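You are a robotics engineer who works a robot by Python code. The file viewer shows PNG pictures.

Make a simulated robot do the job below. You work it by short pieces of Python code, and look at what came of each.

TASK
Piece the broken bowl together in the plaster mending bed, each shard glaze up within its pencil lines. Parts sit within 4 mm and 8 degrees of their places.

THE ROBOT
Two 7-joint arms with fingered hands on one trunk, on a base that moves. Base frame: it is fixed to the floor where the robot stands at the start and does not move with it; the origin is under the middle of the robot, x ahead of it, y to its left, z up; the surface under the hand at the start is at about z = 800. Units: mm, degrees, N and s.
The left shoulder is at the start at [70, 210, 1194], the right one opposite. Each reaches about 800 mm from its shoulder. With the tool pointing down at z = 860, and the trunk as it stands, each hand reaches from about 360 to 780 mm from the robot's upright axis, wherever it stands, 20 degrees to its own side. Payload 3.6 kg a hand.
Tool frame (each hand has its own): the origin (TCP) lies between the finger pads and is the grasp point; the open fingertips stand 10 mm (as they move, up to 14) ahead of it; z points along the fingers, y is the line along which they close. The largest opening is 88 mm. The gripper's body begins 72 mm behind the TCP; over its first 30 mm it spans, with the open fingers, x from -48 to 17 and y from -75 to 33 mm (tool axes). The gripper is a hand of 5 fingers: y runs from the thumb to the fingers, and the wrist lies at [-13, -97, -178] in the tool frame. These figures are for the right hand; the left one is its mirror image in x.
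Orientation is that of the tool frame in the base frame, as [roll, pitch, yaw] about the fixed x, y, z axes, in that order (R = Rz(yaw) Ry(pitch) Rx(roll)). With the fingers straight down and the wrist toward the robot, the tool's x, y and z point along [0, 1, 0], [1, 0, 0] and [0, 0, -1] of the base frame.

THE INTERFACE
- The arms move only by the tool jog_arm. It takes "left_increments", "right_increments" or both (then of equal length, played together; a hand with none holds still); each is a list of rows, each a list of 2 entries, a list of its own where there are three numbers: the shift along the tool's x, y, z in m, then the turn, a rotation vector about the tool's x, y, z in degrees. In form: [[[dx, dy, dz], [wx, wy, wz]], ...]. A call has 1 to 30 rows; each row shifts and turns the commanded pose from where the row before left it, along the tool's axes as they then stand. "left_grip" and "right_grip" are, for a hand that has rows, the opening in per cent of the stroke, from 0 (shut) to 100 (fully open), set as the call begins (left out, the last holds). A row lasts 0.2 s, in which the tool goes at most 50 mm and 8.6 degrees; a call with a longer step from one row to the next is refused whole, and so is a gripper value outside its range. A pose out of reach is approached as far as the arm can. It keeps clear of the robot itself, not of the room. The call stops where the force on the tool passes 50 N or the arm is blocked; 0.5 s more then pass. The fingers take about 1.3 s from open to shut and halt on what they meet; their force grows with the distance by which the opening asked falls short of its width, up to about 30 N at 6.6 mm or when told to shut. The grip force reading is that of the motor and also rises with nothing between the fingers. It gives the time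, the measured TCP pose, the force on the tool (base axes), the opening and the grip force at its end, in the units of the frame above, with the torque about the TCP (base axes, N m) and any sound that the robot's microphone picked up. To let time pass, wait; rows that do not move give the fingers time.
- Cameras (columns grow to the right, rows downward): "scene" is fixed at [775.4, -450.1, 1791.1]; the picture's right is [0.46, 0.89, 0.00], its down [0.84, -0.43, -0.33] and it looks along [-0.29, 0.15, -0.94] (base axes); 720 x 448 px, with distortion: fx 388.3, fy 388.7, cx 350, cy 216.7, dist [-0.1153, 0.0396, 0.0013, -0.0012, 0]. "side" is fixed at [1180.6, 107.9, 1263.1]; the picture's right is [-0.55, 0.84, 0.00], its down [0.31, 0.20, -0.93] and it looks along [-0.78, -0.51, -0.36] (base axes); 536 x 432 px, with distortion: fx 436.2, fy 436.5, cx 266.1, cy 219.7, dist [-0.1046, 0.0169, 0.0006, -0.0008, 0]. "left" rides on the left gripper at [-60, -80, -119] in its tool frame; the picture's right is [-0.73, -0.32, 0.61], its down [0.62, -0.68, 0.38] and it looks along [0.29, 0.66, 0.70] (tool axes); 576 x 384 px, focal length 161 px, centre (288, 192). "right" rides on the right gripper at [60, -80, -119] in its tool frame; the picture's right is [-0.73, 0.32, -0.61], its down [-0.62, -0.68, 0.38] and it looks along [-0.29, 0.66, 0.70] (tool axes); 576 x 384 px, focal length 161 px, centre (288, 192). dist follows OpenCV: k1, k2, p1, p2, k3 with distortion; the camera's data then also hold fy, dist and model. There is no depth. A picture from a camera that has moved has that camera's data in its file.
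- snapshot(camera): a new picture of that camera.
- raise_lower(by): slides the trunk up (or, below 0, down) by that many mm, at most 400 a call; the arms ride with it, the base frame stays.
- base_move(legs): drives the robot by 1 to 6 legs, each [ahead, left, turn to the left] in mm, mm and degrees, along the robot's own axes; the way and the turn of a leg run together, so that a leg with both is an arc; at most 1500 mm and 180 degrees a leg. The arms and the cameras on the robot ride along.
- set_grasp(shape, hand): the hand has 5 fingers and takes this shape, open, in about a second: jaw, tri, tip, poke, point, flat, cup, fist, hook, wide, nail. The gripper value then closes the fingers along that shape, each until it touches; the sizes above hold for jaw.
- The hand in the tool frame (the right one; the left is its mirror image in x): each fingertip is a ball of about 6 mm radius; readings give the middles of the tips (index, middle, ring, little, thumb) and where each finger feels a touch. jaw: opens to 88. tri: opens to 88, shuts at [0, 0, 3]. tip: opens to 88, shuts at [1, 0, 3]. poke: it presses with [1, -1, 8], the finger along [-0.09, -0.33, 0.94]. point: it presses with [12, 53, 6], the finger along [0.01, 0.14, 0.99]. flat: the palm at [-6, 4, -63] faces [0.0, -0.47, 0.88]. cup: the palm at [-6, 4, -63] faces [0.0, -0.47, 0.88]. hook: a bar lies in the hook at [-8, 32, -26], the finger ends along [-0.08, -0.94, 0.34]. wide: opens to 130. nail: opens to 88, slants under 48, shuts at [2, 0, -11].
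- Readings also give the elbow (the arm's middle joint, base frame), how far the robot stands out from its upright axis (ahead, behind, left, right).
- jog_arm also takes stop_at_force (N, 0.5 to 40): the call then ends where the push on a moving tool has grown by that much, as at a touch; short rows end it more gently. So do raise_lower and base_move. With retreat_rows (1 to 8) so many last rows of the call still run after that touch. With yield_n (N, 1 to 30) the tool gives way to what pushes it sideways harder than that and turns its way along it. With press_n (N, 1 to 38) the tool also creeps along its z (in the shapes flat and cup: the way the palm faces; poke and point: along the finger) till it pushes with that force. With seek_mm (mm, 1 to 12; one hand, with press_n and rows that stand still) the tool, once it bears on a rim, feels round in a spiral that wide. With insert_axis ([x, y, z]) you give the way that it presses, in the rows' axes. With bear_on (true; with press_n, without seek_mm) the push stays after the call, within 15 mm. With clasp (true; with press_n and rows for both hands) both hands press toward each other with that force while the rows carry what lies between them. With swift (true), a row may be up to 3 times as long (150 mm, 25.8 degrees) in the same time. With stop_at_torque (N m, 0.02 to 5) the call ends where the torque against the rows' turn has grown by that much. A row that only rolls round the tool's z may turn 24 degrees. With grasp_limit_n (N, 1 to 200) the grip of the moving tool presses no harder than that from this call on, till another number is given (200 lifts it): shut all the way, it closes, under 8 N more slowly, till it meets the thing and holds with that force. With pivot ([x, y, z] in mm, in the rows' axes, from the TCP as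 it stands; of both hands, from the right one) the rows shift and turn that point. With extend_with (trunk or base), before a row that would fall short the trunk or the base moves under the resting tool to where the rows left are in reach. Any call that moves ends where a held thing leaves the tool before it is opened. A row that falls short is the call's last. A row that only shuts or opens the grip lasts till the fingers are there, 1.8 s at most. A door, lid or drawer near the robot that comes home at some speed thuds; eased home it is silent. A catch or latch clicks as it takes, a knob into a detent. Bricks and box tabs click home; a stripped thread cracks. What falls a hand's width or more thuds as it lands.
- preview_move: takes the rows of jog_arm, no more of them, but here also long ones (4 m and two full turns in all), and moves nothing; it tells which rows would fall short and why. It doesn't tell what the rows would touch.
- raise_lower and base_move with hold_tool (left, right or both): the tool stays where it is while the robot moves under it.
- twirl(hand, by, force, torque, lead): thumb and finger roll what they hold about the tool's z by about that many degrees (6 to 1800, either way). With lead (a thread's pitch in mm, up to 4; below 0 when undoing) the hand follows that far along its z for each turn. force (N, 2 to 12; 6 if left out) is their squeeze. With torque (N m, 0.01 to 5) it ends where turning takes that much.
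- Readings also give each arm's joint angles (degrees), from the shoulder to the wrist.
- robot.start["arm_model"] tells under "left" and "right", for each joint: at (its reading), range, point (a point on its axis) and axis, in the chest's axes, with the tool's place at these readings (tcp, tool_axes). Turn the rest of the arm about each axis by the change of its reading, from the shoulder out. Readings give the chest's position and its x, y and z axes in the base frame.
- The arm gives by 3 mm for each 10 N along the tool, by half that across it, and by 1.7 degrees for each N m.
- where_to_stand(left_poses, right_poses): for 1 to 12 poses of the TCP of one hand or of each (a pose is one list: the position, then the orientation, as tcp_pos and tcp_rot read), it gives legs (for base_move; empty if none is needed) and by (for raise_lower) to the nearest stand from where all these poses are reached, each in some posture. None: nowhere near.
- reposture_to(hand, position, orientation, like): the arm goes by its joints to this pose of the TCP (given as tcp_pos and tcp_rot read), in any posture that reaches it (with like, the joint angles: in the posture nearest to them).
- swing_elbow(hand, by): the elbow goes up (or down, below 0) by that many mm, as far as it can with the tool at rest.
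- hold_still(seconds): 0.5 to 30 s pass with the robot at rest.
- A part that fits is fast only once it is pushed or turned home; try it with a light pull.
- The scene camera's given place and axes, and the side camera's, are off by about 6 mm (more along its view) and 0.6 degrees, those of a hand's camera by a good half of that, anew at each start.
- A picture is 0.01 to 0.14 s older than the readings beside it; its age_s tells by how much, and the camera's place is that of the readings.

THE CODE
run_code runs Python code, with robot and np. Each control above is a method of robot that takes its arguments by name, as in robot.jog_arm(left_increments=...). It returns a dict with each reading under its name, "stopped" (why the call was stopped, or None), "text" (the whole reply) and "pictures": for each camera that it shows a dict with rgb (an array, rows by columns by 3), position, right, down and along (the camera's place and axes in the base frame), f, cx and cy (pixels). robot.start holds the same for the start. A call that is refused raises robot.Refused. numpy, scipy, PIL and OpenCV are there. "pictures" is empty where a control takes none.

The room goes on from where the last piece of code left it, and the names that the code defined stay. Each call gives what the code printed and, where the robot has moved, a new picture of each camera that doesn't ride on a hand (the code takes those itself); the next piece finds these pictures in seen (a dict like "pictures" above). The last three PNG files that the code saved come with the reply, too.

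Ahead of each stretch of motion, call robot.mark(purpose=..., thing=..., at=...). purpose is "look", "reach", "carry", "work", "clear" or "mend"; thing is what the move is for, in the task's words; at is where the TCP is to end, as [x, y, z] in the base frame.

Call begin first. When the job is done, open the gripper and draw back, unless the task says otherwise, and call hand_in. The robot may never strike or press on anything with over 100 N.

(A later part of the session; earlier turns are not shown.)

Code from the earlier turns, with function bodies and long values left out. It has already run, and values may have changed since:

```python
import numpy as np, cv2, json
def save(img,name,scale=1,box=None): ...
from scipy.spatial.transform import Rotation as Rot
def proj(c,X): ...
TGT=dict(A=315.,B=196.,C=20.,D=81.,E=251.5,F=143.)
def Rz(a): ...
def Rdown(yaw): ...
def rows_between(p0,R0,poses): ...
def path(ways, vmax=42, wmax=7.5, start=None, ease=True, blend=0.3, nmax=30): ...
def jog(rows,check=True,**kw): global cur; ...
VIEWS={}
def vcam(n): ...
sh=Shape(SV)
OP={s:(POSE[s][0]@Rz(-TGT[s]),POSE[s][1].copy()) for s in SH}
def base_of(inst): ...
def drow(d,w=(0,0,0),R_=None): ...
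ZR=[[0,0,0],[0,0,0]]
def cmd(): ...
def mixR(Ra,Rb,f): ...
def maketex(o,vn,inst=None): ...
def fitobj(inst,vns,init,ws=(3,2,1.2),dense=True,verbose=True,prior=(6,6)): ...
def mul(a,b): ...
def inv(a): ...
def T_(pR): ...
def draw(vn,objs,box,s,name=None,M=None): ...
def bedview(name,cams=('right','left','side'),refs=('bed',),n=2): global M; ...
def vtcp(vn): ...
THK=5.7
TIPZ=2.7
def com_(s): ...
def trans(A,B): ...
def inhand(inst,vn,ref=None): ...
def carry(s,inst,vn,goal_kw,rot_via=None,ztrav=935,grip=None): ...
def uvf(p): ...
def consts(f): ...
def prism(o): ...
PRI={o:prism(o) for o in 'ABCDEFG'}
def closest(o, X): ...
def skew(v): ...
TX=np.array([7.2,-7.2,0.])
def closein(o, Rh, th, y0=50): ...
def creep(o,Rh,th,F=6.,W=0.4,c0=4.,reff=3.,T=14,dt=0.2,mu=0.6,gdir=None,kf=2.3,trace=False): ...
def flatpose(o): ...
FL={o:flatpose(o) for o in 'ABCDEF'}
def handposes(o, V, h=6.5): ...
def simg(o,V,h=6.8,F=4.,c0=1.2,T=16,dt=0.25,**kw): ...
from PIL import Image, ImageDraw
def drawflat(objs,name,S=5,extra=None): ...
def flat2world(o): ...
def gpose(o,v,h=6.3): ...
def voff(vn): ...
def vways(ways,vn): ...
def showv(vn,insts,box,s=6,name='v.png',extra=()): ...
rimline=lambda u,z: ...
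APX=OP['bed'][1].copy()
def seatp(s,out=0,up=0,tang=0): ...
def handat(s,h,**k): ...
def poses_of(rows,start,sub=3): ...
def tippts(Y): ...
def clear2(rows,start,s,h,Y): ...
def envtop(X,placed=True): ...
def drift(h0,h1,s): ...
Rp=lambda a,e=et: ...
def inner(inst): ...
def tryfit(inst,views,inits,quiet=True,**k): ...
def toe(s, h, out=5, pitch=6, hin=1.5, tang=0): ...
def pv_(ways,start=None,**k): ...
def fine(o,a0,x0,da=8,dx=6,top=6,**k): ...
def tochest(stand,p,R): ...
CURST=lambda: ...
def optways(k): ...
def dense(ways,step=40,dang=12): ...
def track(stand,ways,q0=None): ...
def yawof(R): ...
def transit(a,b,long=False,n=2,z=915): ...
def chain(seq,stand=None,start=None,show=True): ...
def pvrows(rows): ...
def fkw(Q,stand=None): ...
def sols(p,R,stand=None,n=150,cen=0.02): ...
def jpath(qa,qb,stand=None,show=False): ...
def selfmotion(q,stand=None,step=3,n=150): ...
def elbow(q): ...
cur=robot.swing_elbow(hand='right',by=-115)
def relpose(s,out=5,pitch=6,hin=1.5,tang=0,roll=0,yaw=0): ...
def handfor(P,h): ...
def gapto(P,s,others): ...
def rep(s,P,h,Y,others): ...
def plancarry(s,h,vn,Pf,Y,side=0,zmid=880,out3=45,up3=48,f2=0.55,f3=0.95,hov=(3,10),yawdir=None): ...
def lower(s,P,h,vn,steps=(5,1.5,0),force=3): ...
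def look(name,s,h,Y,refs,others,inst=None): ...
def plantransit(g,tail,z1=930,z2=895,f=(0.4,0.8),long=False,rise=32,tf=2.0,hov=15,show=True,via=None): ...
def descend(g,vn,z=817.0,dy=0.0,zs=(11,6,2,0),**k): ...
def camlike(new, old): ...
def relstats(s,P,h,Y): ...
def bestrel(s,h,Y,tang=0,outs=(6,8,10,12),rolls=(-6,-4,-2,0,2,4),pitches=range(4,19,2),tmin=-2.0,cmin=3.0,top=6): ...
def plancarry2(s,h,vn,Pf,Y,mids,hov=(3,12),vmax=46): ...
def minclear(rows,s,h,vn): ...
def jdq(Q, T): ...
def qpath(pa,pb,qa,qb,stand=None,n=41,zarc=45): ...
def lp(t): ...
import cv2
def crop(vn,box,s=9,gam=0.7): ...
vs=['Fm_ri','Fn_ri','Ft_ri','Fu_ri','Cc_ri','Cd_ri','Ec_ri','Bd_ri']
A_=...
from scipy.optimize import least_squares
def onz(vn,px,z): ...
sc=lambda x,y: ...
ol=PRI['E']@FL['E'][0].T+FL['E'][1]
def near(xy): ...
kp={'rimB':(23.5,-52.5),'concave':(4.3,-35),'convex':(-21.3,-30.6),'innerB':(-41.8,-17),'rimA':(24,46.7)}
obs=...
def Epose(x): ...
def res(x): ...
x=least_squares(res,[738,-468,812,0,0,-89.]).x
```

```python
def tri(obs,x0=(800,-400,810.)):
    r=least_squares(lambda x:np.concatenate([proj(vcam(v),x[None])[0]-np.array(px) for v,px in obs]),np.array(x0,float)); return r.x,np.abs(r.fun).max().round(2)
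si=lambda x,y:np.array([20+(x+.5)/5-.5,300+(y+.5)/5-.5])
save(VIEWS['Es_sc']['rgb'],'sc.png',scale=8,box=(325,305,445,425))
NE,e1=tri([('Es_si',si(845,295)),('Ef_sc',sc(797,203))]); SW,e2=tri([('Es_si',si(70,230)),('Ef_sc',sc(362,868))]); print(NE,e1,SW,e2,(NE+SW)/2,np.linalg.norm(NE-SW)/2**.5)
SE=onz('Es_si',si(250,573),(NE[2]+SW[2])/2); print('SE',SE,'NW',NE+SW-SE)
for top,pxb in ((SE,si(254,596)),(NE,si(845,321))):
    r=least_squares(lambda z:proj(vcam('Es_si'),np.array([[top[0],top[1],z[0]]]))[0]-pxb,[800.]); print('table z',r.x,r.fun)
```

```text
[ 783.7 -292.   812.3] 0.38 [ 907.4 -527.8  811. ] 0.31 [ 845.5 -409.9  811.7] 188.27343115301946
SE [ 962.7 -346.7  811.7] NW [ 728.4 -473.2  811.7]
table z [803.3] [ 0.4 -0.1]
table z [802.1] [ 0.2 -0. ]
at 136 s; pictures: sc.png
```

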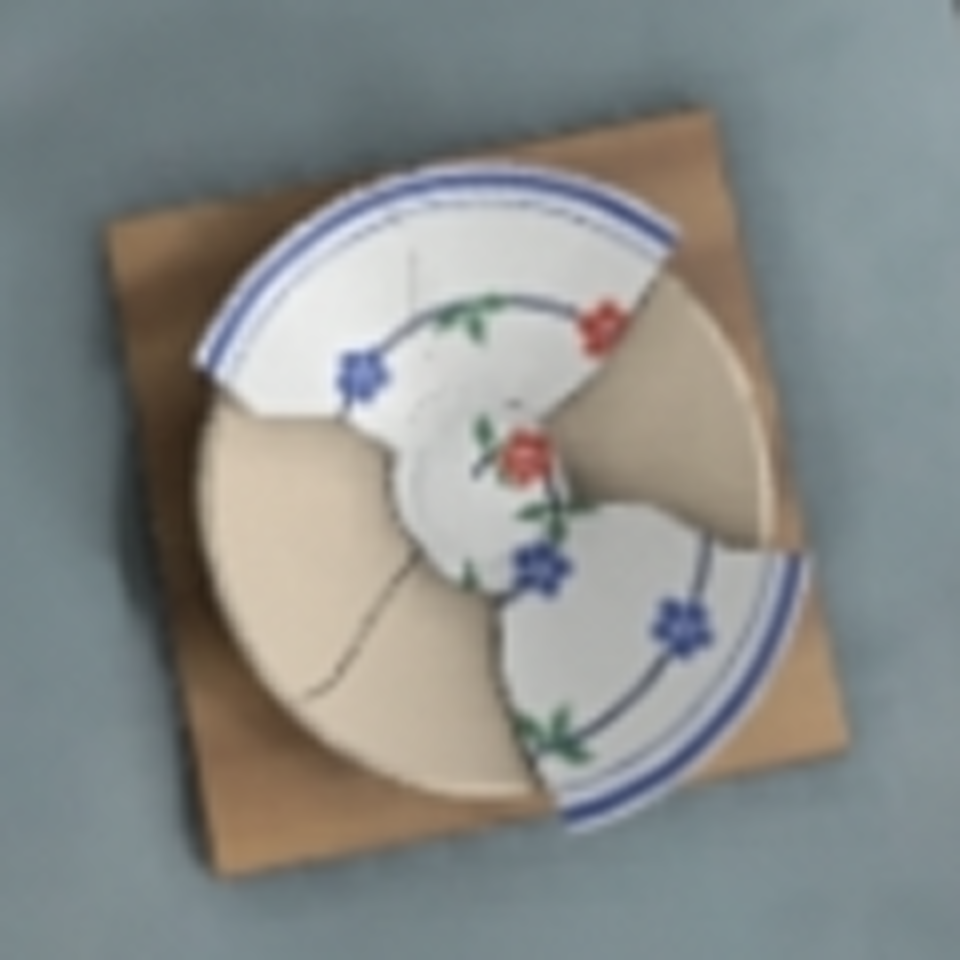

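```python
Pf=mul(OP['E@f'],inv(FL['E']))
OP['E@f0']=mul((Rz(-88.9),np.array([739.0,-465.4,811.7])),FL['E'])
def radgrip(inst,yaw,lean,zt,zf,xoff=0):
    # zt, zf: heights of the thumb's and the fingers' ball centres
    o=base_of(inst); Rm,t=OP[inst]; c=Rm@com_(o)+t
    tilt=np.degrees(np.arctan2(zf-zt,87))
    R=Rdown(yaw)@Rot.from_euler('x',-tilt,degrees=True).as_matrix()@Rot.from_euler('y',lean,degrees=True).as_matrix()
    p=np.r_[c[:2],(zt+zf)/2]-TIPZ*R[:,2]+xoff*R[:,0]
    for it in range(3):
        h=mul(inv((R,p)),OP[inst]); Y,d=closein(o,h[0][None],h[1][None],y0=62); Y=Y[0]; mid=(Y[:2].mean()+Y[2])/2; p=p+mid*R[:,1]
    h=mul(inv((R,p)),OP[inst]); Y=closein(o,h[0][None],h[1][None],y0=62)[0][0]
    Bc=np.c_[TX,Y,np.full(3,TIPZ)]; Xo=(Bc-h[1])@h[0]; Q,d,H=closest(o,Xo); N=(Q-Xo)/d[:,None]@h[0].T
    Bw=Bc@R.T+p; print('Y',Y,'H',H,'balls',Bw.round(1).tolist()); print(' contact offsets (tool)',(N*5).round(1).tolist(),'com in hand',h[0]@com_(o)+h[1],'z axis',R[:,2].round(2).tolist())
    return dict(p=p,R=R,Y=Y,hand=h)
gE=radgrip('E@f0',-85,7,810.2,814.5)
NW=np.array([728.4,-473.2]); nW=np.array([-0.956,0.292]); print('thumb to board edge',((gE['p']+gE['R']@np.array([0,gE['Y'][2],TIPZ]))[:2]-NW)@nW)
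r=creep('E',gE['hand'][0][None],gE['hand'][1][None],F=4,W=0.55,c0=2.5,T=8,dt=0.5,mu=0.8,trace=True)
for out,pitch,hin in [(7,0,9),(8,-3,9),(8,-5,9),(9,-4,8.5)]:
    print(out,pitch,hin,end=': '); rep('E',relpose('E',out,pitch,hin,1.0,0),gE['hand'],gE['Y'],'GB')
```

```text
Y [ 44.9  43.7 -44.3] H [-1.7  0.4  9.9] balls [[749.7, -505.8, 815.3], [735.4, -505.9, 813.5], [734.8, -417.8, 810.0]]
 contact offsets (tool) [[-0.1, -4.8, -1.3], [0.8, -4.1, -2.7], [0.1, 4.7, -1.6]] com in hand [ 0.5  3.8 -1. ] z axis [0.13, -0.04, -0.99]
thumb to board edge 10.032475726591445
t 0.0 shift [0. 0. 0.] turn [ 0.1 -0.3 -0. ] H [-1.7  0.4  9.9] Y [ 44.9  43.6 -44.2] mu 0.38
t 1.5 shift [ 0.1  0.1 -0.5] turn [ 0.3 -0.9 -0. ] H [-1.5  0.9 10.3] Y [ 44.8  43.3 -43.8] mu 0.42
t 3.0 shift [ 0.2  0.  -1.1] turn [ 0.7 -0.8  0. ] H [-1.1  1.4 10.7] Y [ 44.5  42.9 -43.2] mu 0.74
7 0 9: tips [80.3 78.2 -2. ] open [82.  79.9 -7.2] low 9.0 inner h 9.0..9.9 com [ 7.   1.  13.3] gaps {'G': 10.1, 'B': 3.9}
8 -3 9: tips [77.2 75.1 -1.4] open [78.8 76.6 -6.6] low 7.1 inner h 8.9..9.9 com [ 9.3  1.  11.9] gaps {'G': 11.2, 'B': 2.8}
8 -5 9: tips [74.7 72.5 -1. ] open [76.1 74.  -6.2] low 5.4 inner h 8.9..9.9 com [10.1  1.  10.6] gaps {'G': 11.2, 'B': 2.4}
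9 -4 8.5: tips [76.  73.9 -1.7] open [77.6 75.4 -1.7] low 5.9 inner h 8.4..9.5 com [10.7  1.  11.4] gaps {'G': 11.9, 'B': 2.6}
at 136 s; pictures: none, as the robot has not moved
```

```python
HANDBOX=np.array([[x,y,z] for x in (-48,20) for y in (-75,-50,0,33,62) for z in (-50,-72,-109) if not (z==-50 and (x==-48 or y==-75))]+[[60+a,-80+b,-119+c] for a in (-18,18) for b in (-18,18) for c in (-18,18)]+[[12,y,z] for y in (-56,56) for z in (0,-20,-35)]+[[-21,-6,-41],[-36,-7,-47]],float)
def handclear(poses):
    out=[]
    for p_,R_ in poses:
        X=np.vstack([HANDBOX,tippts(np.array([49,49,-49.]))])@R_.T+p_; r=np.hypot(*(X-APX)[:,:2].T); z=X[:,2]
        d_rim=np.where(r<90,z-np.minimum(886.5,APX[2]+THK+r*sh.tn),np.hypot(r-90,np.maximum(z-886.5,0)))
        out.append(d_rim.min())
    return np.array(out)
p,R=cmd(); pre=gE['p']+[-24,-2,42]
mid=(np.array([735,-492,915.]),mixR(R,gE['R'],0.6))
rows=path([mid,(pre+[-3,0,22],gE['R']),(pre,gE['R'])],start=cmd(),vmax=30,wmax=8.3,blend=0.5)
print(len(rows),handclear(poses_of(rows,cmd(),1)))
PE=relpose('E',7,-5,13,1.0,0); pf,Rf=handfor(PE,gE['hand'])
tail=[(gE['p']+[-4,0,14],gE['R']),(gE['p'],gE['R']),(gE['p']+[-22,-8,12],gE['R']),(np.array([735,-515,915.]),mixR(gE['R'],Rf,.5)),(pf+[-5,-15,40],Rf),(pf,Rf)]
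print(handclear(tail)); print(pvrows(rows+rows_between(pre,gE['R'],tail)))
```

```text
16 [45.3 39.1 33.9 30.1 28.  25.6 22.2 17.7 12.1  6.7  8.   8.6 14.8 25.2 34.8 34.6]
[12.4  8.4 30.6 23.2 28.3 -2.1]
every row is in reach
at 136 s; pictures: scene, side
```

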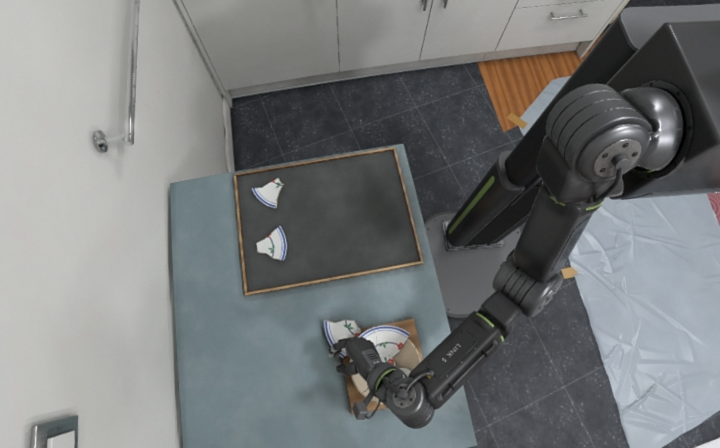

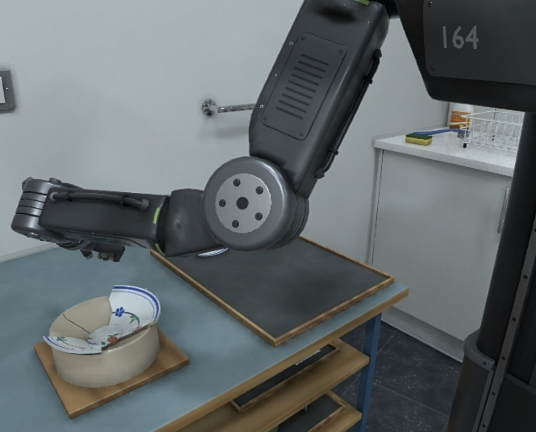

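```python
mid=(np.array([718,-494,934.]),mixR(R,gE['R'],0.65))
rows=path([mid,(pre+[-5,0,25],gE['R']),(pre,gE['R'])],start=cmd(),vmax=30,wmax=8.3,blend=0.5)
hc=handclear(poses_of(rows,cmd(),1)); print(len(rows),hc)
if hc.min()>18:
    robot.mark(purpose='mend',thing='wide shard, dropped beside the bed',at=[float(x) for x in gE['p']])
    jog(rows,right_grip=96)
    bedview('Eg',cams=('right','scene','side'),refs=('bed','B@b','F@b'),n=3)
    fitobj('E@f',['Eg_ri','Eg_sc'],OP['E@f0']); Pp=mul(OP['E@f'],inv(FL['E'])); print(Pp[1],Rot.from_matrix(Pp[0]).as_euler('xyz',degrees=True))
    draw('Eg_ri',['bed','B@b','F@b','E@f'],(60,100,360,380),4,name='v.png')
```

```text
16 [46.4 42.5 39.5 37.3 36.1 34.4 33.  31.4 31.8 31.8 28.4 26.3 25.6 31.1 36.4 34.6]
t 139.5 stop None pos [710.1, -462.2, 855.6] rot [177.2, -6.8, 5.6] F [-0.6, 0.2, 0.4] T [0.0, -0.02, 0.0] w 82.4 ff 0.0
   tips [[8.3, 48.6, 2.6], [-8.4, 47.8, 5.1], [0.0, -48.9, 1.7]] q [-38.1, 27.6, 25.7, 91.7, 6.8, -36.0, 62.0] chest [711.0, 147.7, 1383.0]
    right joints allow a turn about the tool's z of [170.0, -330.0]
{('Eg_ri', 'bed'): (26, 0.76), ('Eg_ri', 'B@b'): (71, 0.41), ('Eg_ri', 'F@b'): (41, 0.52), ('Eg_sc', 'bed'): (65, 0.22), ('Eg_sc', 'B@b'): (24, 0.5), ('Eg_sc', 'F@b'): (15, 0.32), ('Eg_si', 'bed'): (52, 0.22), ('Eg_si', 'B@b'): (40, 0.18), ('Eg_si', 'F@b'): (26, 0.29)}
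vision tcp [ 708.9 -461.   857.6] minus reading [-1.2  1.2  2. ]
E@f edges {'Eg_ri': 55, 'Eg_sc': 17} dense ['Eg_ri', 'Eg_sc'] sd [0.1 0.2 0.3 0.3 0.2 0.2]
[ 737.7 -465.4  814.2] [ -1.2  -0.9 -89.6]
at 140 s; pictures: scene, side, v.png
```

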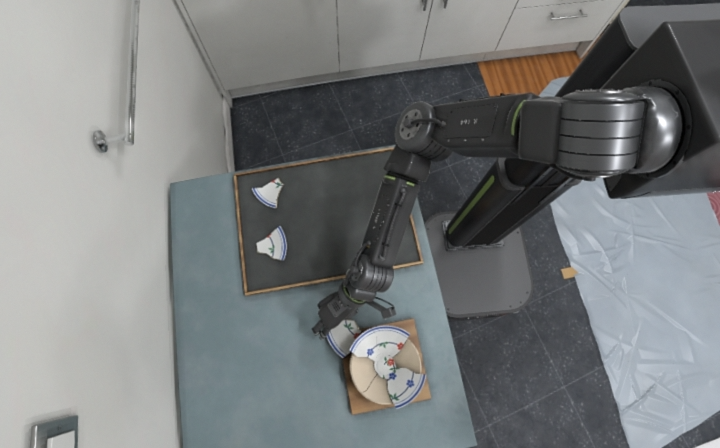

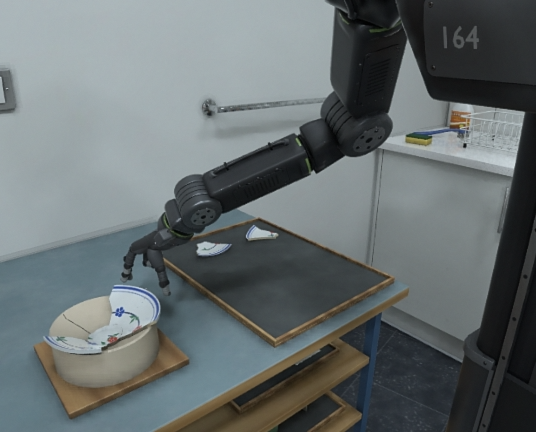

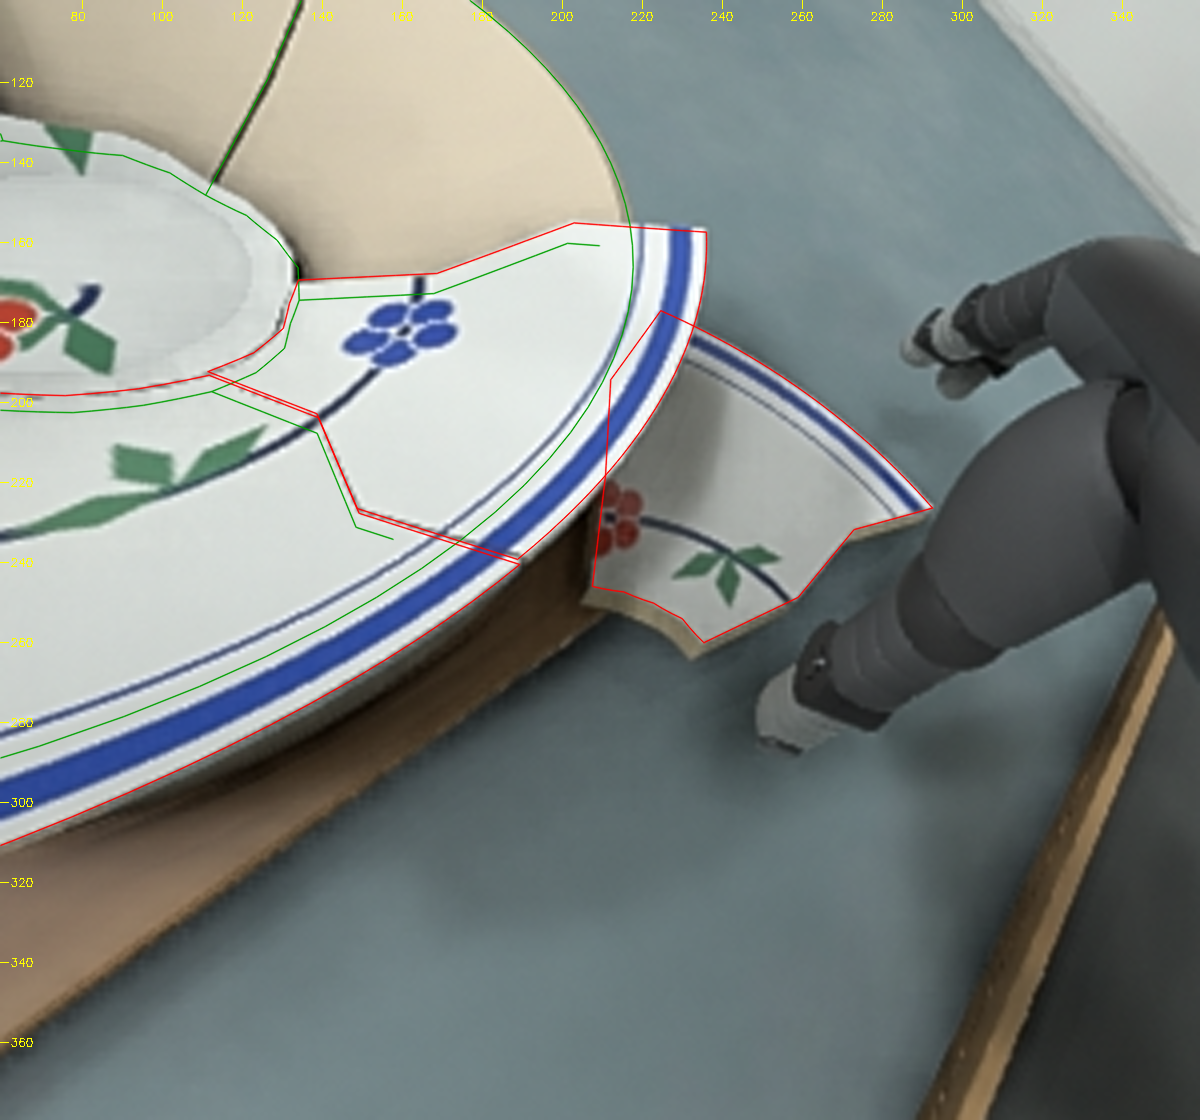

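```python
maketex('E','Eg_ri','E@f') if False else None
def zunder(inst):
    Pp=mul(OP[inst],inv(FL[base_of(inst)])); return (Pp[0]@np.array([-43,0,0.])+Pp[1])[2],(Pp[0]@np.array([31,0,0.])+Pp[1])[2]
zi,zo=zunder('E@f'); print(zi,zo)
gE=radgrip('E@f',-85.5,7,zi-1.5,zo+2.8)
ways=[(gE['p']+[-14,-1,28],gE['R']),(gE['p']+[-6,0,17],gE['R']),(gE['p']+[-3,0,13],gE['R'])]
jog(rows_between(*cmd(),vways(ways,'Eg_ri')),stop_at_force=3)
bedview('Eh',cams=('right','scene','side'),refs=('bed','B@b','F@b'),n=3)
fitobj('E@f2',['Eh_ri'],OP['E@f']); Pp=mul(OP['E@f2'],inv(FL['E'])); print(Pp[1],Rot.from_matrix(Pp[0]).as_euler('xyz',degrees=True))
bl=np.array([np.r_[NW+(NE[:2]-NW)*f,812.5] for f in np.linspace(0,0.7,20)])
showv('Eh_ri',['E@f2'],(170,140,350,310),s=6,extra=[(bl,(0,255,255))])
save(VIEWS['Eh_si']['rgb'],'si.png',scale=6,box=(80,200,240,360))
```

```text
813.5141661246614 814.670554690632
Y [ 44.9  43.5 -44.2] H [-1.7  0.7  9.9] balls [[748.1, -505.9, 818.2], [733.8, -505.7, 816.4], [734.0, -417.8, 811.8]]
 contact offsets (tool) [[-0.2, -4.8, -1.3], [0.8, -4.1, -2.7], [0.1, 4.7, -1.7]] com in hand [ 0.5  3.8 -1.1] z axis [0.13, -0.05, -0.99]
t 141.9 stop None pos [734.1, -462.6, 830.9] rot [176.5, -6.8, 5.0] F [0.3, -0.3, -0.4] T [0.0, 0.01, 0.02] w 82.4 ff 0.0
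   tips [[8.3, 48.6, 2.6], [-8.4, 47.8, 5.1], [0.0, -48.9, 1.7]] q [-30.7, 24.8, 23.2, 85.5, 1.2, -34.6, 62.2] chest [711.0, 147.7, 1383.0]
    right joints allow a turn about the tool's z of [160.0, -130.0]
{('Eh_ri', 'B@b'): (68, 0.19), ('Eh_sc', 'bed'): (65, 0.2), ('Eh_sc', 'B@b'): (24, 0.5), ('Eh_sc', 'F@b'): (15, 0.32), ('Eh_si', 'bed'): (53, 0.19), ('Eh_si', 'B@b'): (37, 0.18), ('Eh_si', 'F@b'): (25, 0.29)}
vision tcp [ 734.3 -462.2  830. ] minus reading [ 0.2  0.4 -0.9]
E@f2 edges {'Eh_ri': 11} dense ['Eh_ri'] sd [0.3 0.7 1.1 0.8 0.6 0.3]
[ 737.3 -465.6  815. ] [ -2.9   0.5 -92.5]
at 142 s; pictures: scene, side, v.png, si.png
```

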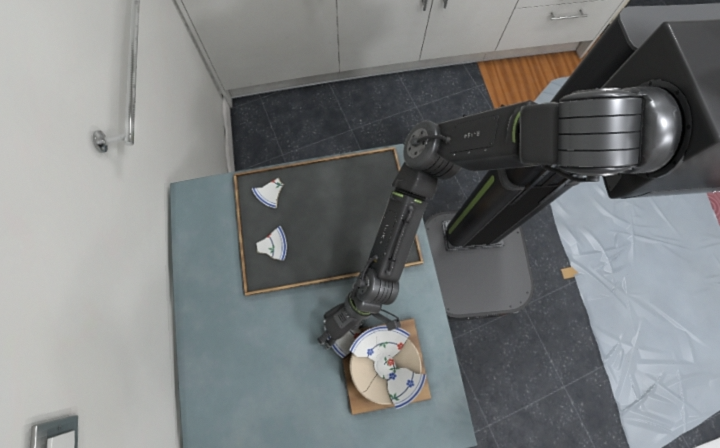

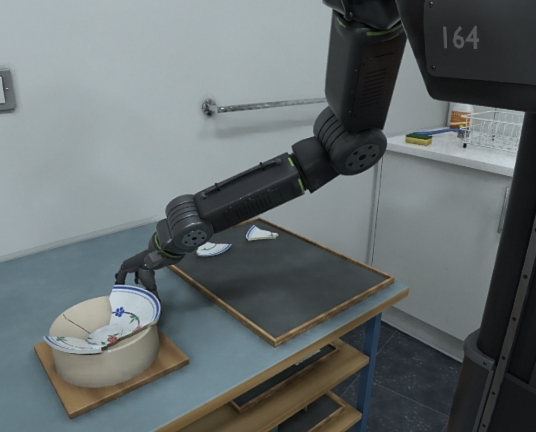

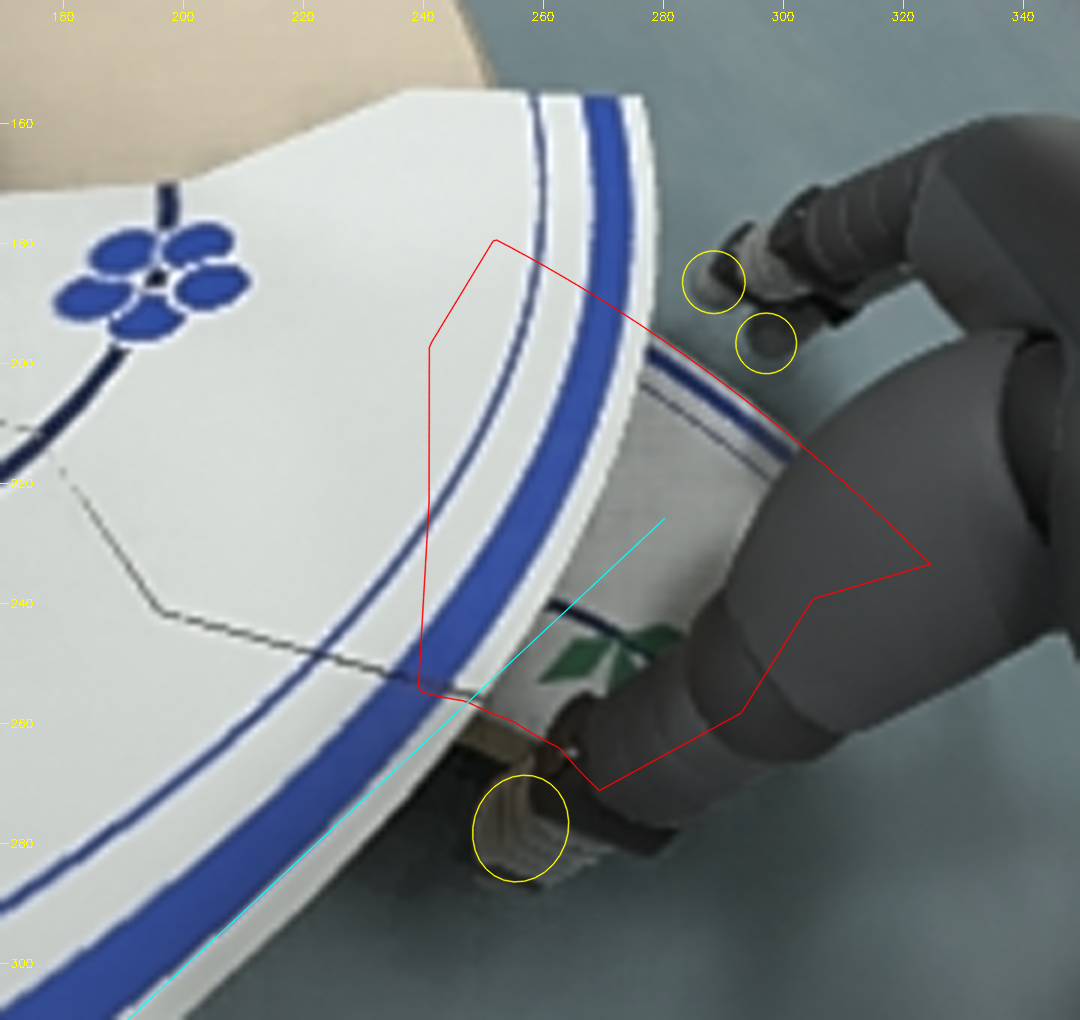

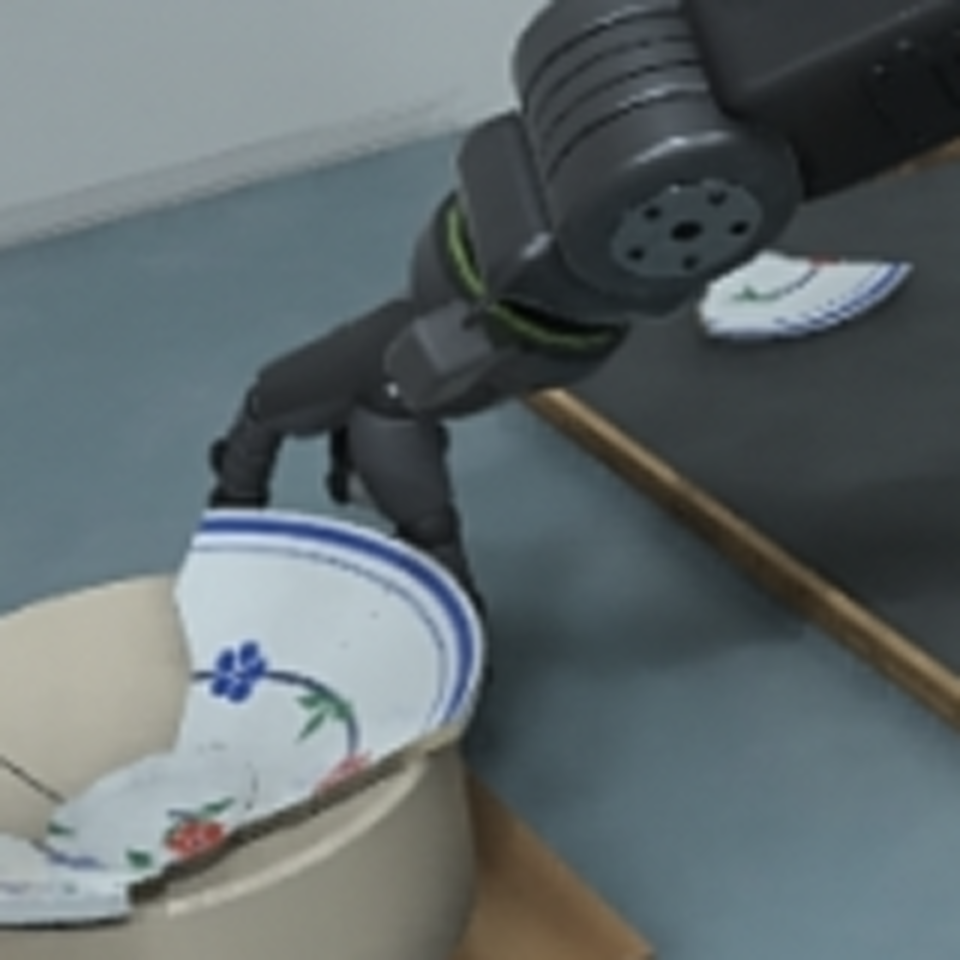

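```python
jog([drow([1.5,0,-5]),drow([1.5,0,-4]),drow([0,0,-2.5]),drow([0,0,-1.5])],stop_at_force=2.5)
bedview('Ei',cams=('right','scene','side'),refs=('bed','B@b','F@b'),n=3)
print(gE['p'])
showv('Ei_ri',['E@f'],(200,150,340,310),s=7)
```

```text
t 143.1 stop None pos [735.9, -462.0, 819.3] rot [176.5, -6.8, 5.0] F [0.6, 0.5, 0.5] T [-0.01, -0.01, 0.01] w 82.4 ff 0.1
   tips [[8.3, 48.6, 2.6], [-8.4, 47.8, 5.1], [0.0, -48.9, 1.7]] q [-29.0, 24.0, 22.6, 82.6, 0.0, -32.9, 62.2] chest [711.1, 147.7, 1383.0]
    right joints allow a turn about the tool's z of [150.0, -120.0]
{('Ei_ri', 'B@b'): (73, 0.4), ('Ei_sc', 'bed'): (64, 0.19), ('Ei_sc', 'B@b'): (24, 0.48), ('Ei_sc', 'F@b'): (14, 0.35), ('Ei_si', 'bed'): (51, 0.22), ('Ei_si', 'B@b'): (38, 0.19), ('Ei_si', 'F@b'): (22, 0.25)}
vision tcp [ 736.2 -460.7  818.5] minus reading [ 0.3  1.3 -0.8]
[ 737.2 -461.7  817.2]
at 143 s; pictures: scene, side, v.png
```

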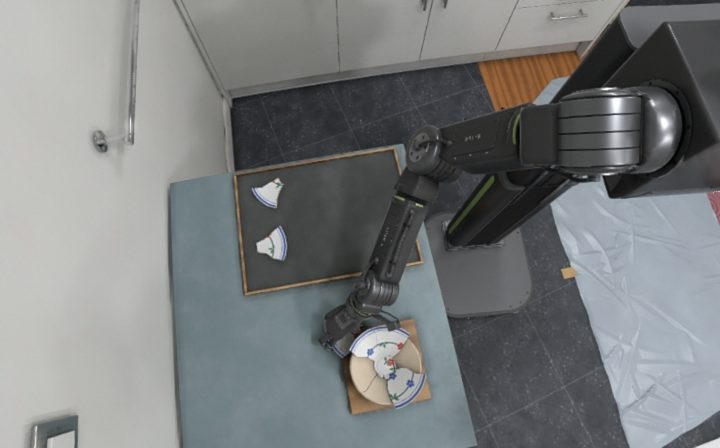

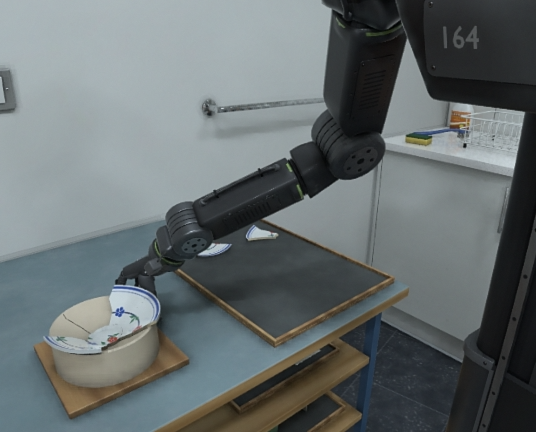

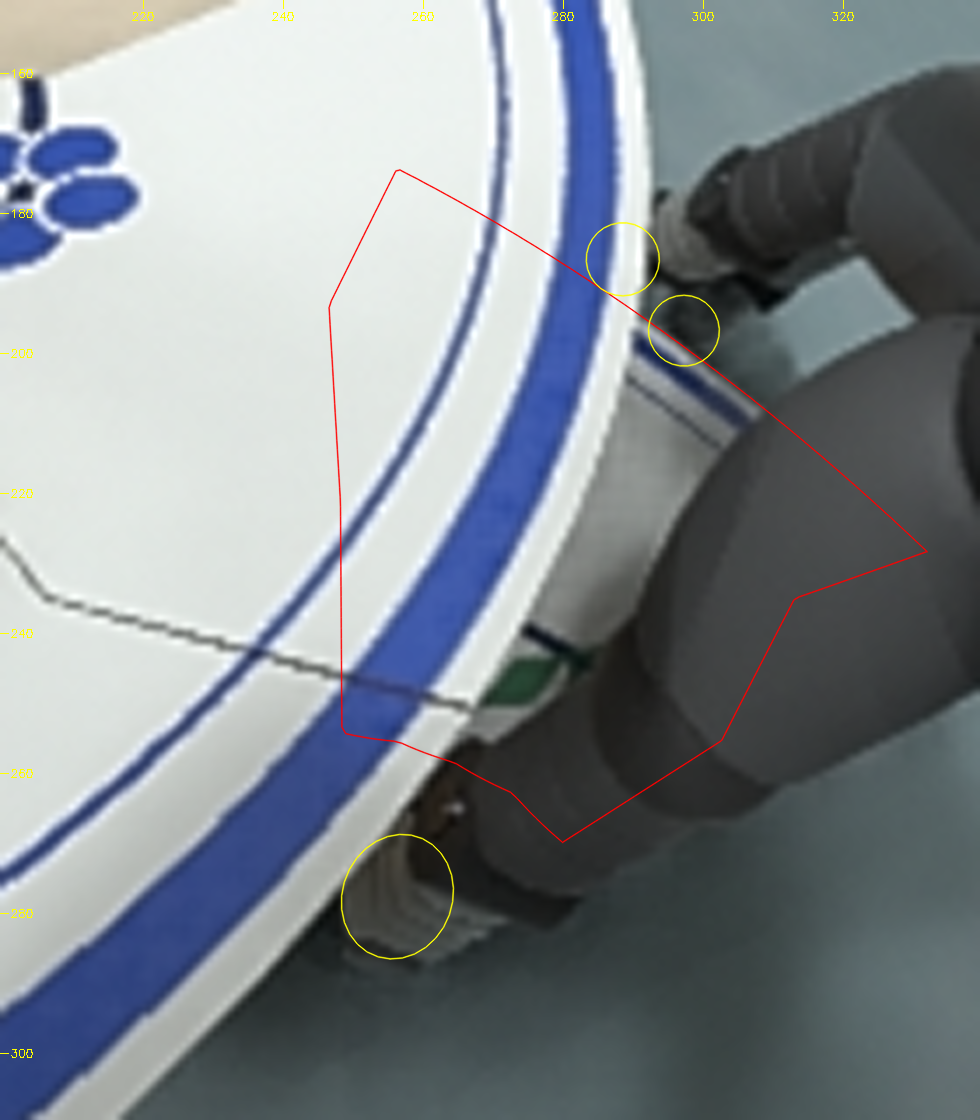

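```python
print(cmd()[0])
jog([drow([0.8,-0.5,-2.3])],stop_at_force=2.5)
jog([ZR]*2,right_grip=0,grasp_limit_n=4)
bedview('Ej',cams=('right','scene','side'),refs=('bed','B@b','F@b'),n=2)
showv('Ej_ri',['E@f'],(200,150,340,310),s=7)
def touches(l=None):
    l=l or cur; tp=np.array([l['right_fingertips'][i] for i in (0,1,4)])
    print('touch offsets',[None if l.get('right_touch',[None]*5)[i] is None else (np.array(l['right_touch'][i])-np.r_[TX[k],tp[k,1],3.0]).round(1).tolist() for k,i in enumerate((0,1,4))])
touches()
```

```text
[ 735.6 -462.1  817.1]
t 143.8 stop None pos [736.7, -460.6, 814.6] rot [176.5, -6.8, 5.0] F [0.0, -0.1, 0.3] T [0.04, -0.03, 0.0] w 82.4 ff 0.1
   tips [[8.3, 48.6, 2.6], [-8.4, 47.8, 5.1], [0.0, -48.9, 1.7]] q [-28.5, 23.8, 22.5, 81.8, -0.3, -32.4, 62.1] chest [711.2, 147.6, 1383.0]
    right joints allow a turn about the tool's z of [150.0, -120.0]
t 145.1 stop None pos [736.6, -460.4, 814.8] rot [176.5, -6.8, 5.0] F [-0.4, 0.7, 1.0] T [0.02, 0.03, 0.01] w 78.0 ff 4.0
   tips [[7.6, 46.2, 2.7], [-7.5, 43.4, 4.8], [0.0, -42.9, 2.9]] q [-28.5, 23.8, 22.5, 81.8, -0.3, -32.4, 62.1] chest [711.1, 147.9, 1383.0]
    left_mean force [0.37, -0.05, -0.15]
    right_mean force [-0.09, -0.21, 0.0]
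    right_touch [[7.0, 40.2, 0.3], [-6.4, 39.9, -0.2], None, None, [0.0, -37.5, 1.4]]
    right joints allow a turn about the tool's z of [150.0, -120.0]
{('Ej_ri', 'B@b'): (73, 0.37), ('Ej_sc', 'bed'): (63, 0.18), ('Ej_sc', 'B@b'): (24, 0.51), ('Ej_sc', 'F@b'): (14, 0.32), ('Ej_si', 'bed'): (53, 0.21), ('Ej_si', 'B@b'): (38, 0.2), ('Ej_si', 'F@b'): (23, 0.28)}
vision tcp [ 736.5 -460.9  815.2] minus reading [-0.1 -0.5  0.4]
touch offsets [[-0.2, -6.0, -2.7], [0.8, -3.5, -3.2], [0.0, 5.4, -1.6]]
at 145 s; pictures: scene, side, v.png
```

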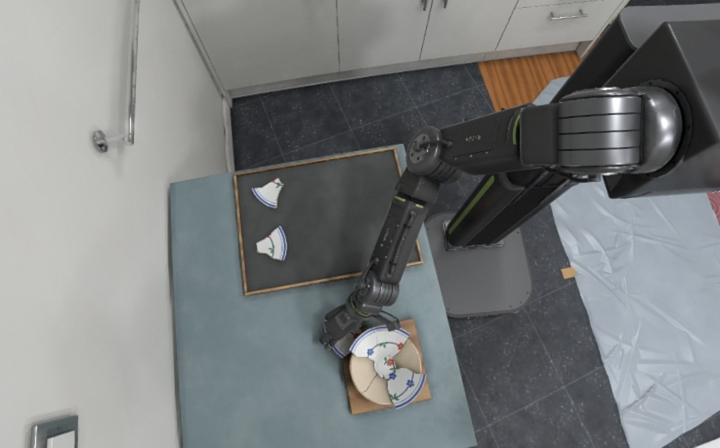

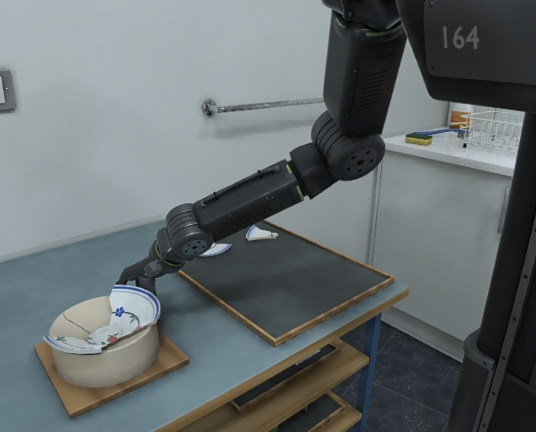

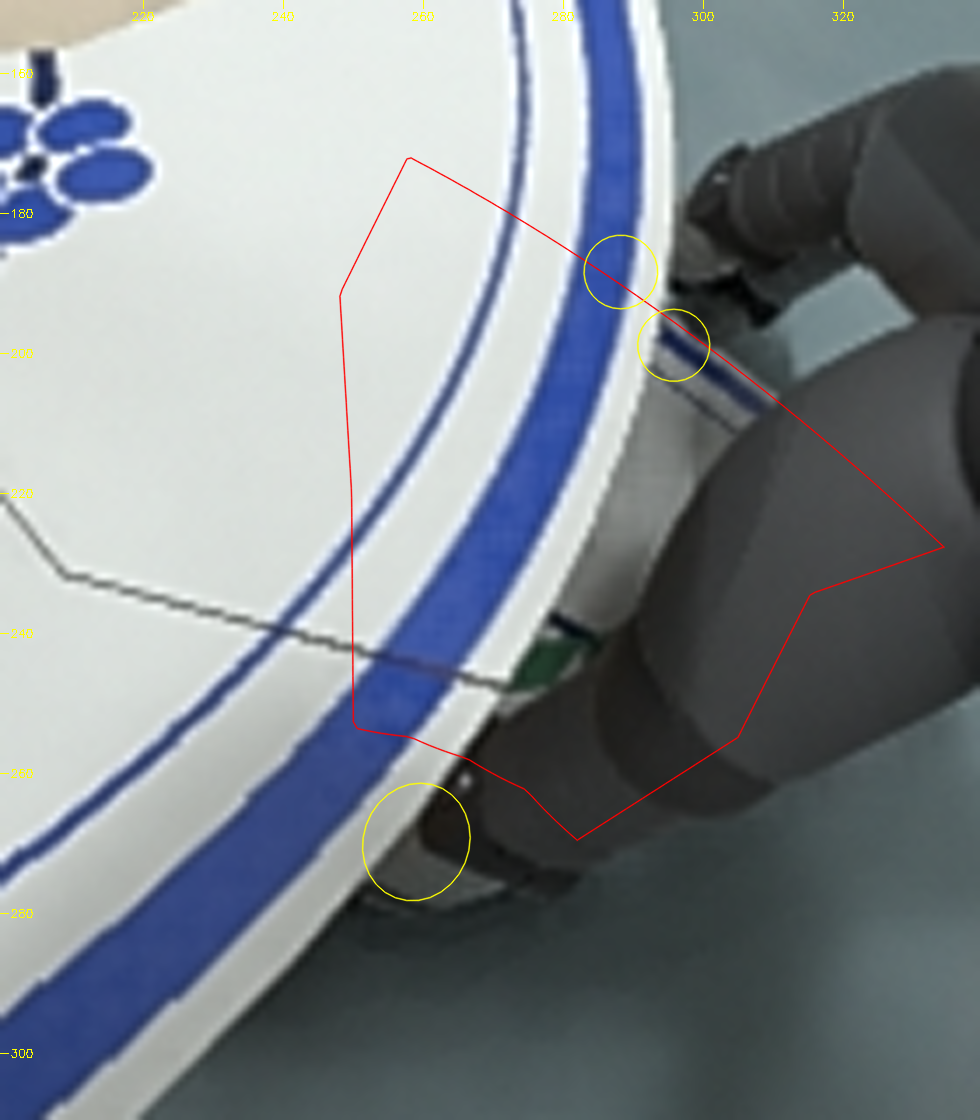

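```python
hE=mul(inv(T_(vtcp('Ej_ri'))),OP['E@f'])
robot.mark(purpose='carry',thing='wide shard with red flower and leaves',at=[float(x) for x in pf])
jog([drow([-2,-1,5]),drow([-7,-7,6]),drow([-9,-14,6]),drow([-6,-16,6]),drow([-2,-8,4])],stop_at_force=None) if False else jog([drow([-2,-1,5]),drow([-7,-7,6]),drow([-9,-14,6]),drow([-6,-16,6]),drow([-2,-8,4])])
touches()
bedview('Ek',cams=('right','scene','side'),refs=('bed','B@b','F@b'),n=2)
tryfit('E@k',['Ek_ri','Ek_sc'],[mul(T_(vtcp('Ek_ri')),(hE[0],hE[1]+[0,0,dz])) for dz in (0,-2,-4)])
hE2=inhand('E@k','Ek_ri'); drift(hE,hE2,'E'); print(hE2[0]@com_('E')+hE2[1])
showv('Ek_ri',['E@k'],(200,150,340,310),s=7)
```

```text
t 146.7 stop None pos [709.9, -508.8, 841.8] rot [176.5, -6.8, 5.0] F [-0.6, 0.1, -0.3] T [-0.01, 0.01, -0.03] w 76.8 ff 4.0
   tips [[6.8, 45.3, 4.1], [-7.7, 41.6, 2.9], [0.0, -42.9, 2.9]] q [-32.0, 33.9, 22.3, 79.3, 10.3, -30.9, 62.1] chest [709.8, 147.5, 1382.3]
    right_touch [[6.7, 40.2, 0.5], [-6.5, 39.0, 0.8], None, None, [-0.6, -37.8, 1.4]]
    right joints allow a turn about the tool's z of [130.0, -90.0]
touch offsets [[-0.5, -5.1, -2.5], [0.7, -2.6, -2.2], [-0.6, 5.1, -1.6]]
{('Ek_ri', 'B@b'): (61, 0.18), ('Ek_sc', 'bed'): (64, 0.2), ('Ek_sc', 'B@b'): (23, 0.47), ('Ek_sc', 'F@b'): (15, 0.33), ('Ek_si', 'bed'): (51, 0.22), ('Ek_si', 'B@b'): (37, 0.17), ('Ek_si', 'F@b'): (27, 0.32)}
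vision tcp [ 709.7 -507.6  842.8] minus reading [-0.2  1.2  1. ]
E@k edges {'Ek_ri': 42, 'Ek_sc': 14} dense ['Ek_ri', 'Ek_sc'] sd [0.1 0.2 0.4 0.3 0.3 0.2]
E@k offset radial,tangential,z [ 82.6 -95.8 -21.6] |d| 128.3 rot about radial,tangential,z [-13.4  28.8  16.7]
drift [1.3 0.6 0.4] [ 0.3 -5.1 -0.9]
[ 2.6  5.3 -2.6]
at 147 s; pictures: scene, side, v.png
```

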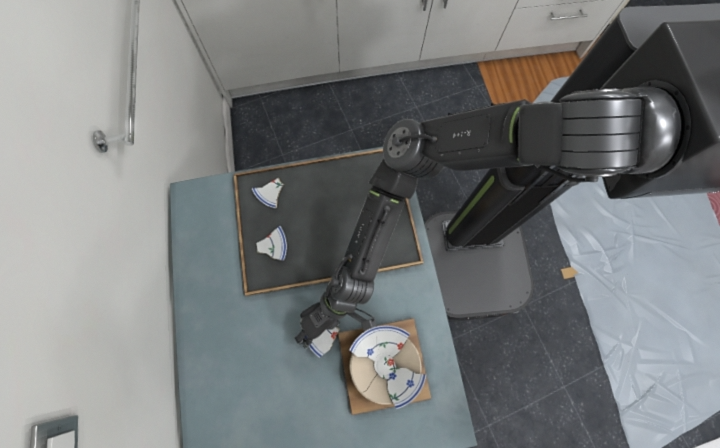

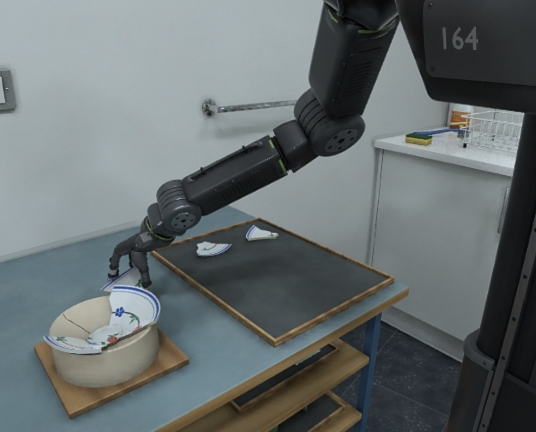

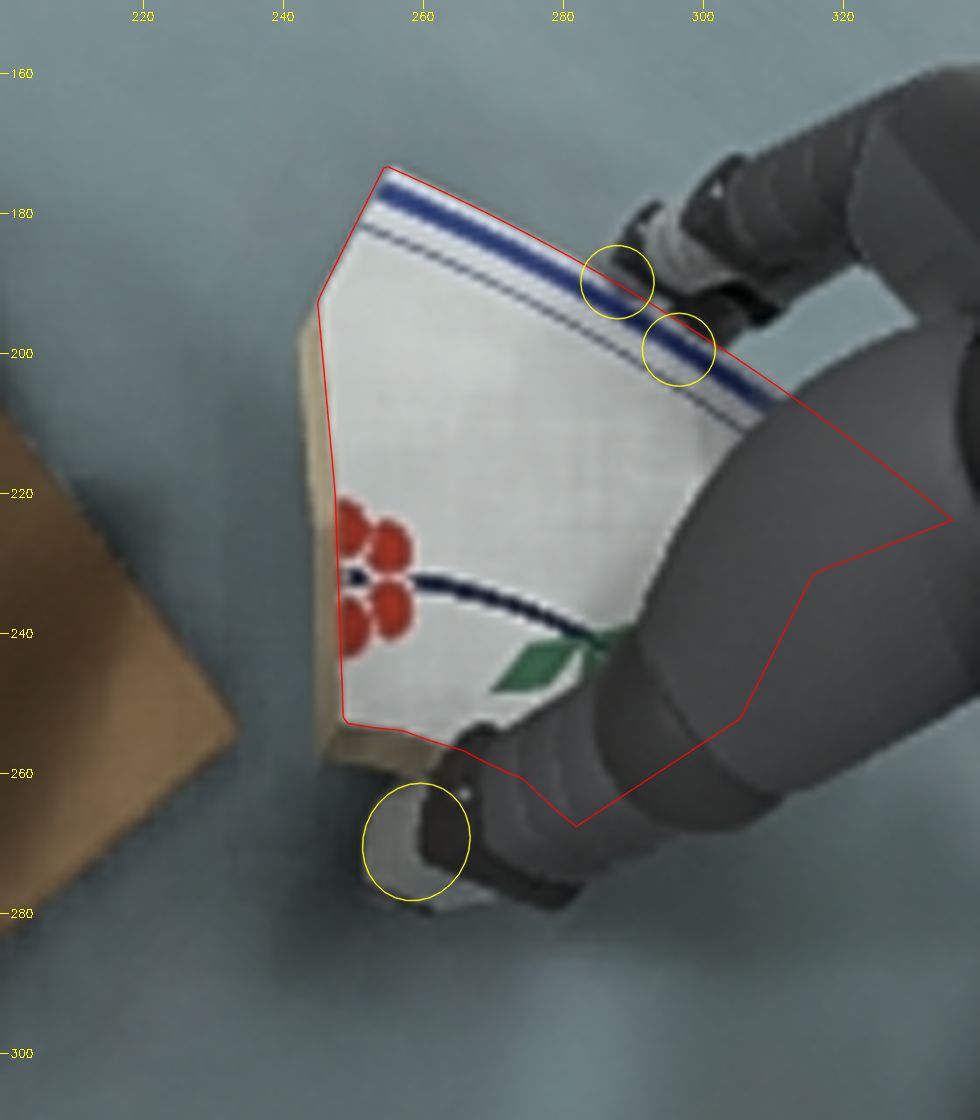

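```python
YE=np.array([45.3,42.3,-42.9])
for out,pitch,hin in [(6,-6,14),(6,-9,14),(7,-8,13),(8,-6,13),(10,-3,10),(12,0,8.5),(12,2,8.5),(13,3,8.5)]:
    print(out,pitch,hin,end=': '); rep('E',relpose('E',out,pitch,hin,1.0,0),hE2,YE,'GB')
```

```text
6 -6 14: tips [75.6 71.1  2. ] open [77.1 72.6 -3.1] low 9.2 inner h 13.8..14.8 com [ 8.5  1.  13.7] gaps {'G': 13.3, 'B': 4.6}
6 -9 14: tips [71.6 67.1 -2.7] open [72.9 68.4 -2.6] low 6.7 inner h 13.8..14.9 com [ 9.6  1.  11.7] gaps {'G': 13.3, 'B': 3.2}
7 -8 13: tips [72.6 68.1  1.5] open [73.9 69.4 -3.6] low 6.8 inner h 12.8..13.9 com [10.2  1.  12. ] gaps {'G': 13.4, 'B': 3.2}
8 -6 13: tips [75.9 71.3  1. ] open [77.3 72.8 -4.1] low 8.6 inner h 12.8..13.9 com [10.5  1.  14. ] gaps {'G': 14.4, 'B': 4.3}
10 -3 10: tips [77.9 73.4 -2.6] open [79.4 74.9 -2.6] low 8.4 inner h 9.9..11.0 com [11.3  1.  14.2] gaps {'G': 14.1, 'B': 3.8}
12 0 8.5: tips [81.3 76.8 -4. ] open [83.  78.5 -4.2] low 8.5 inner h 8.5..9.6 com [12.   1.  15.8] gaps {'G': 15.2, 'B': 4.3}
12 2 8.5: tips [83.7 79.2 -4.2] open [85.5 81.  -4.6] low 8.5 inner h 8.5..9.7 com [11.1  1.  17. ] gaps {'G': 15.2, 'B': 4.9}
13 3 8.5: tips [85.5 81.  -4.4] open [87.3 82.8 -4.7] low 8.5 inner h 8.5..9.8 com [11.6  1.  18.2] gaps {'G': 16.3, 'B': 5.3}
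at 147 s; pictures: none, as the robot has not moved
```

```python
for out,pitch,hin in [(4.5,-9,14),(4.5,-10,14.5),(4.5,-11,15),(4,-11,15.5)]:
    print(out,pitch,hin,end=': '); rep('E',relpose('E',out,pitch,hin,1.2,0),hE2,YE,'GB')
PE=relpose('E',4.5,-10,15,1.2,0); pf,Rf=handfor(PE,hE2); Q=Rz(TGT['E']); print(pf,Rot.from_matrix(Rf).as_euler('xyz',degrees=True))
rows=plancarry2('E',hE2,'Ek_ri',PE,YE,[((745,-535,905),0.5),(pf+26*Q[:,0]+[-10,0,44],0.95)],hov=(4,13),vmax=28)
print(handclear(poses_of(rows,vtcp('Ek_ri'),1)))
```

```text
4.5 -9 14: tips [70.7 66.2 -2.7] open [72.  67.5 -2.6] low 6.4 inner h 13.7..14.8 com [ 8.1  1.2 10.8] gaps {'G': 11.9, 'B': 2.9}
4.5 -10 14.5: tips [69.8 65.3 -2.1] open [71.1 66.6 -1.9] low 6.1 inner h 14.2..15.3 com [ 8.4  1.2 10.6] gaps {'G': 12.3, 'B': 2.8}
4.5 -11 15: tips [68.9 64.4 -1.4] open [70.1 65.6 -1.2] low 5.7 inner h 14.6..15.8 com [ 8.7  1.2 10.4] gaps {'G': 12.8, 'B': 2.8}
4 -11 15.5: tips [69.1 64.6 -0.9] open [70.3 65.8 -0.7] low 6.1 inner h 15.1..16.3 com [ 8.2  1.2 10.6] gaps {'G': 12.8, 'B': 2.9}
[ 827.4 -471.   873.2] [155.  -13.1  -9.3]
8 rows; hover [ 826.1 -474.8  886.2]
shard clearance [30.9 45.9 64.  76.8 29.3 28.8 25.6 19.1]
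tip clearance [26.2 41.4 53.  65.2 17.  16.8 19.8 14.5]
every row is in reach
[43.7 34.5 22.9  7.7  6.9 20.3 15.   9.7]
at 147 s; pictures: scene, side
```

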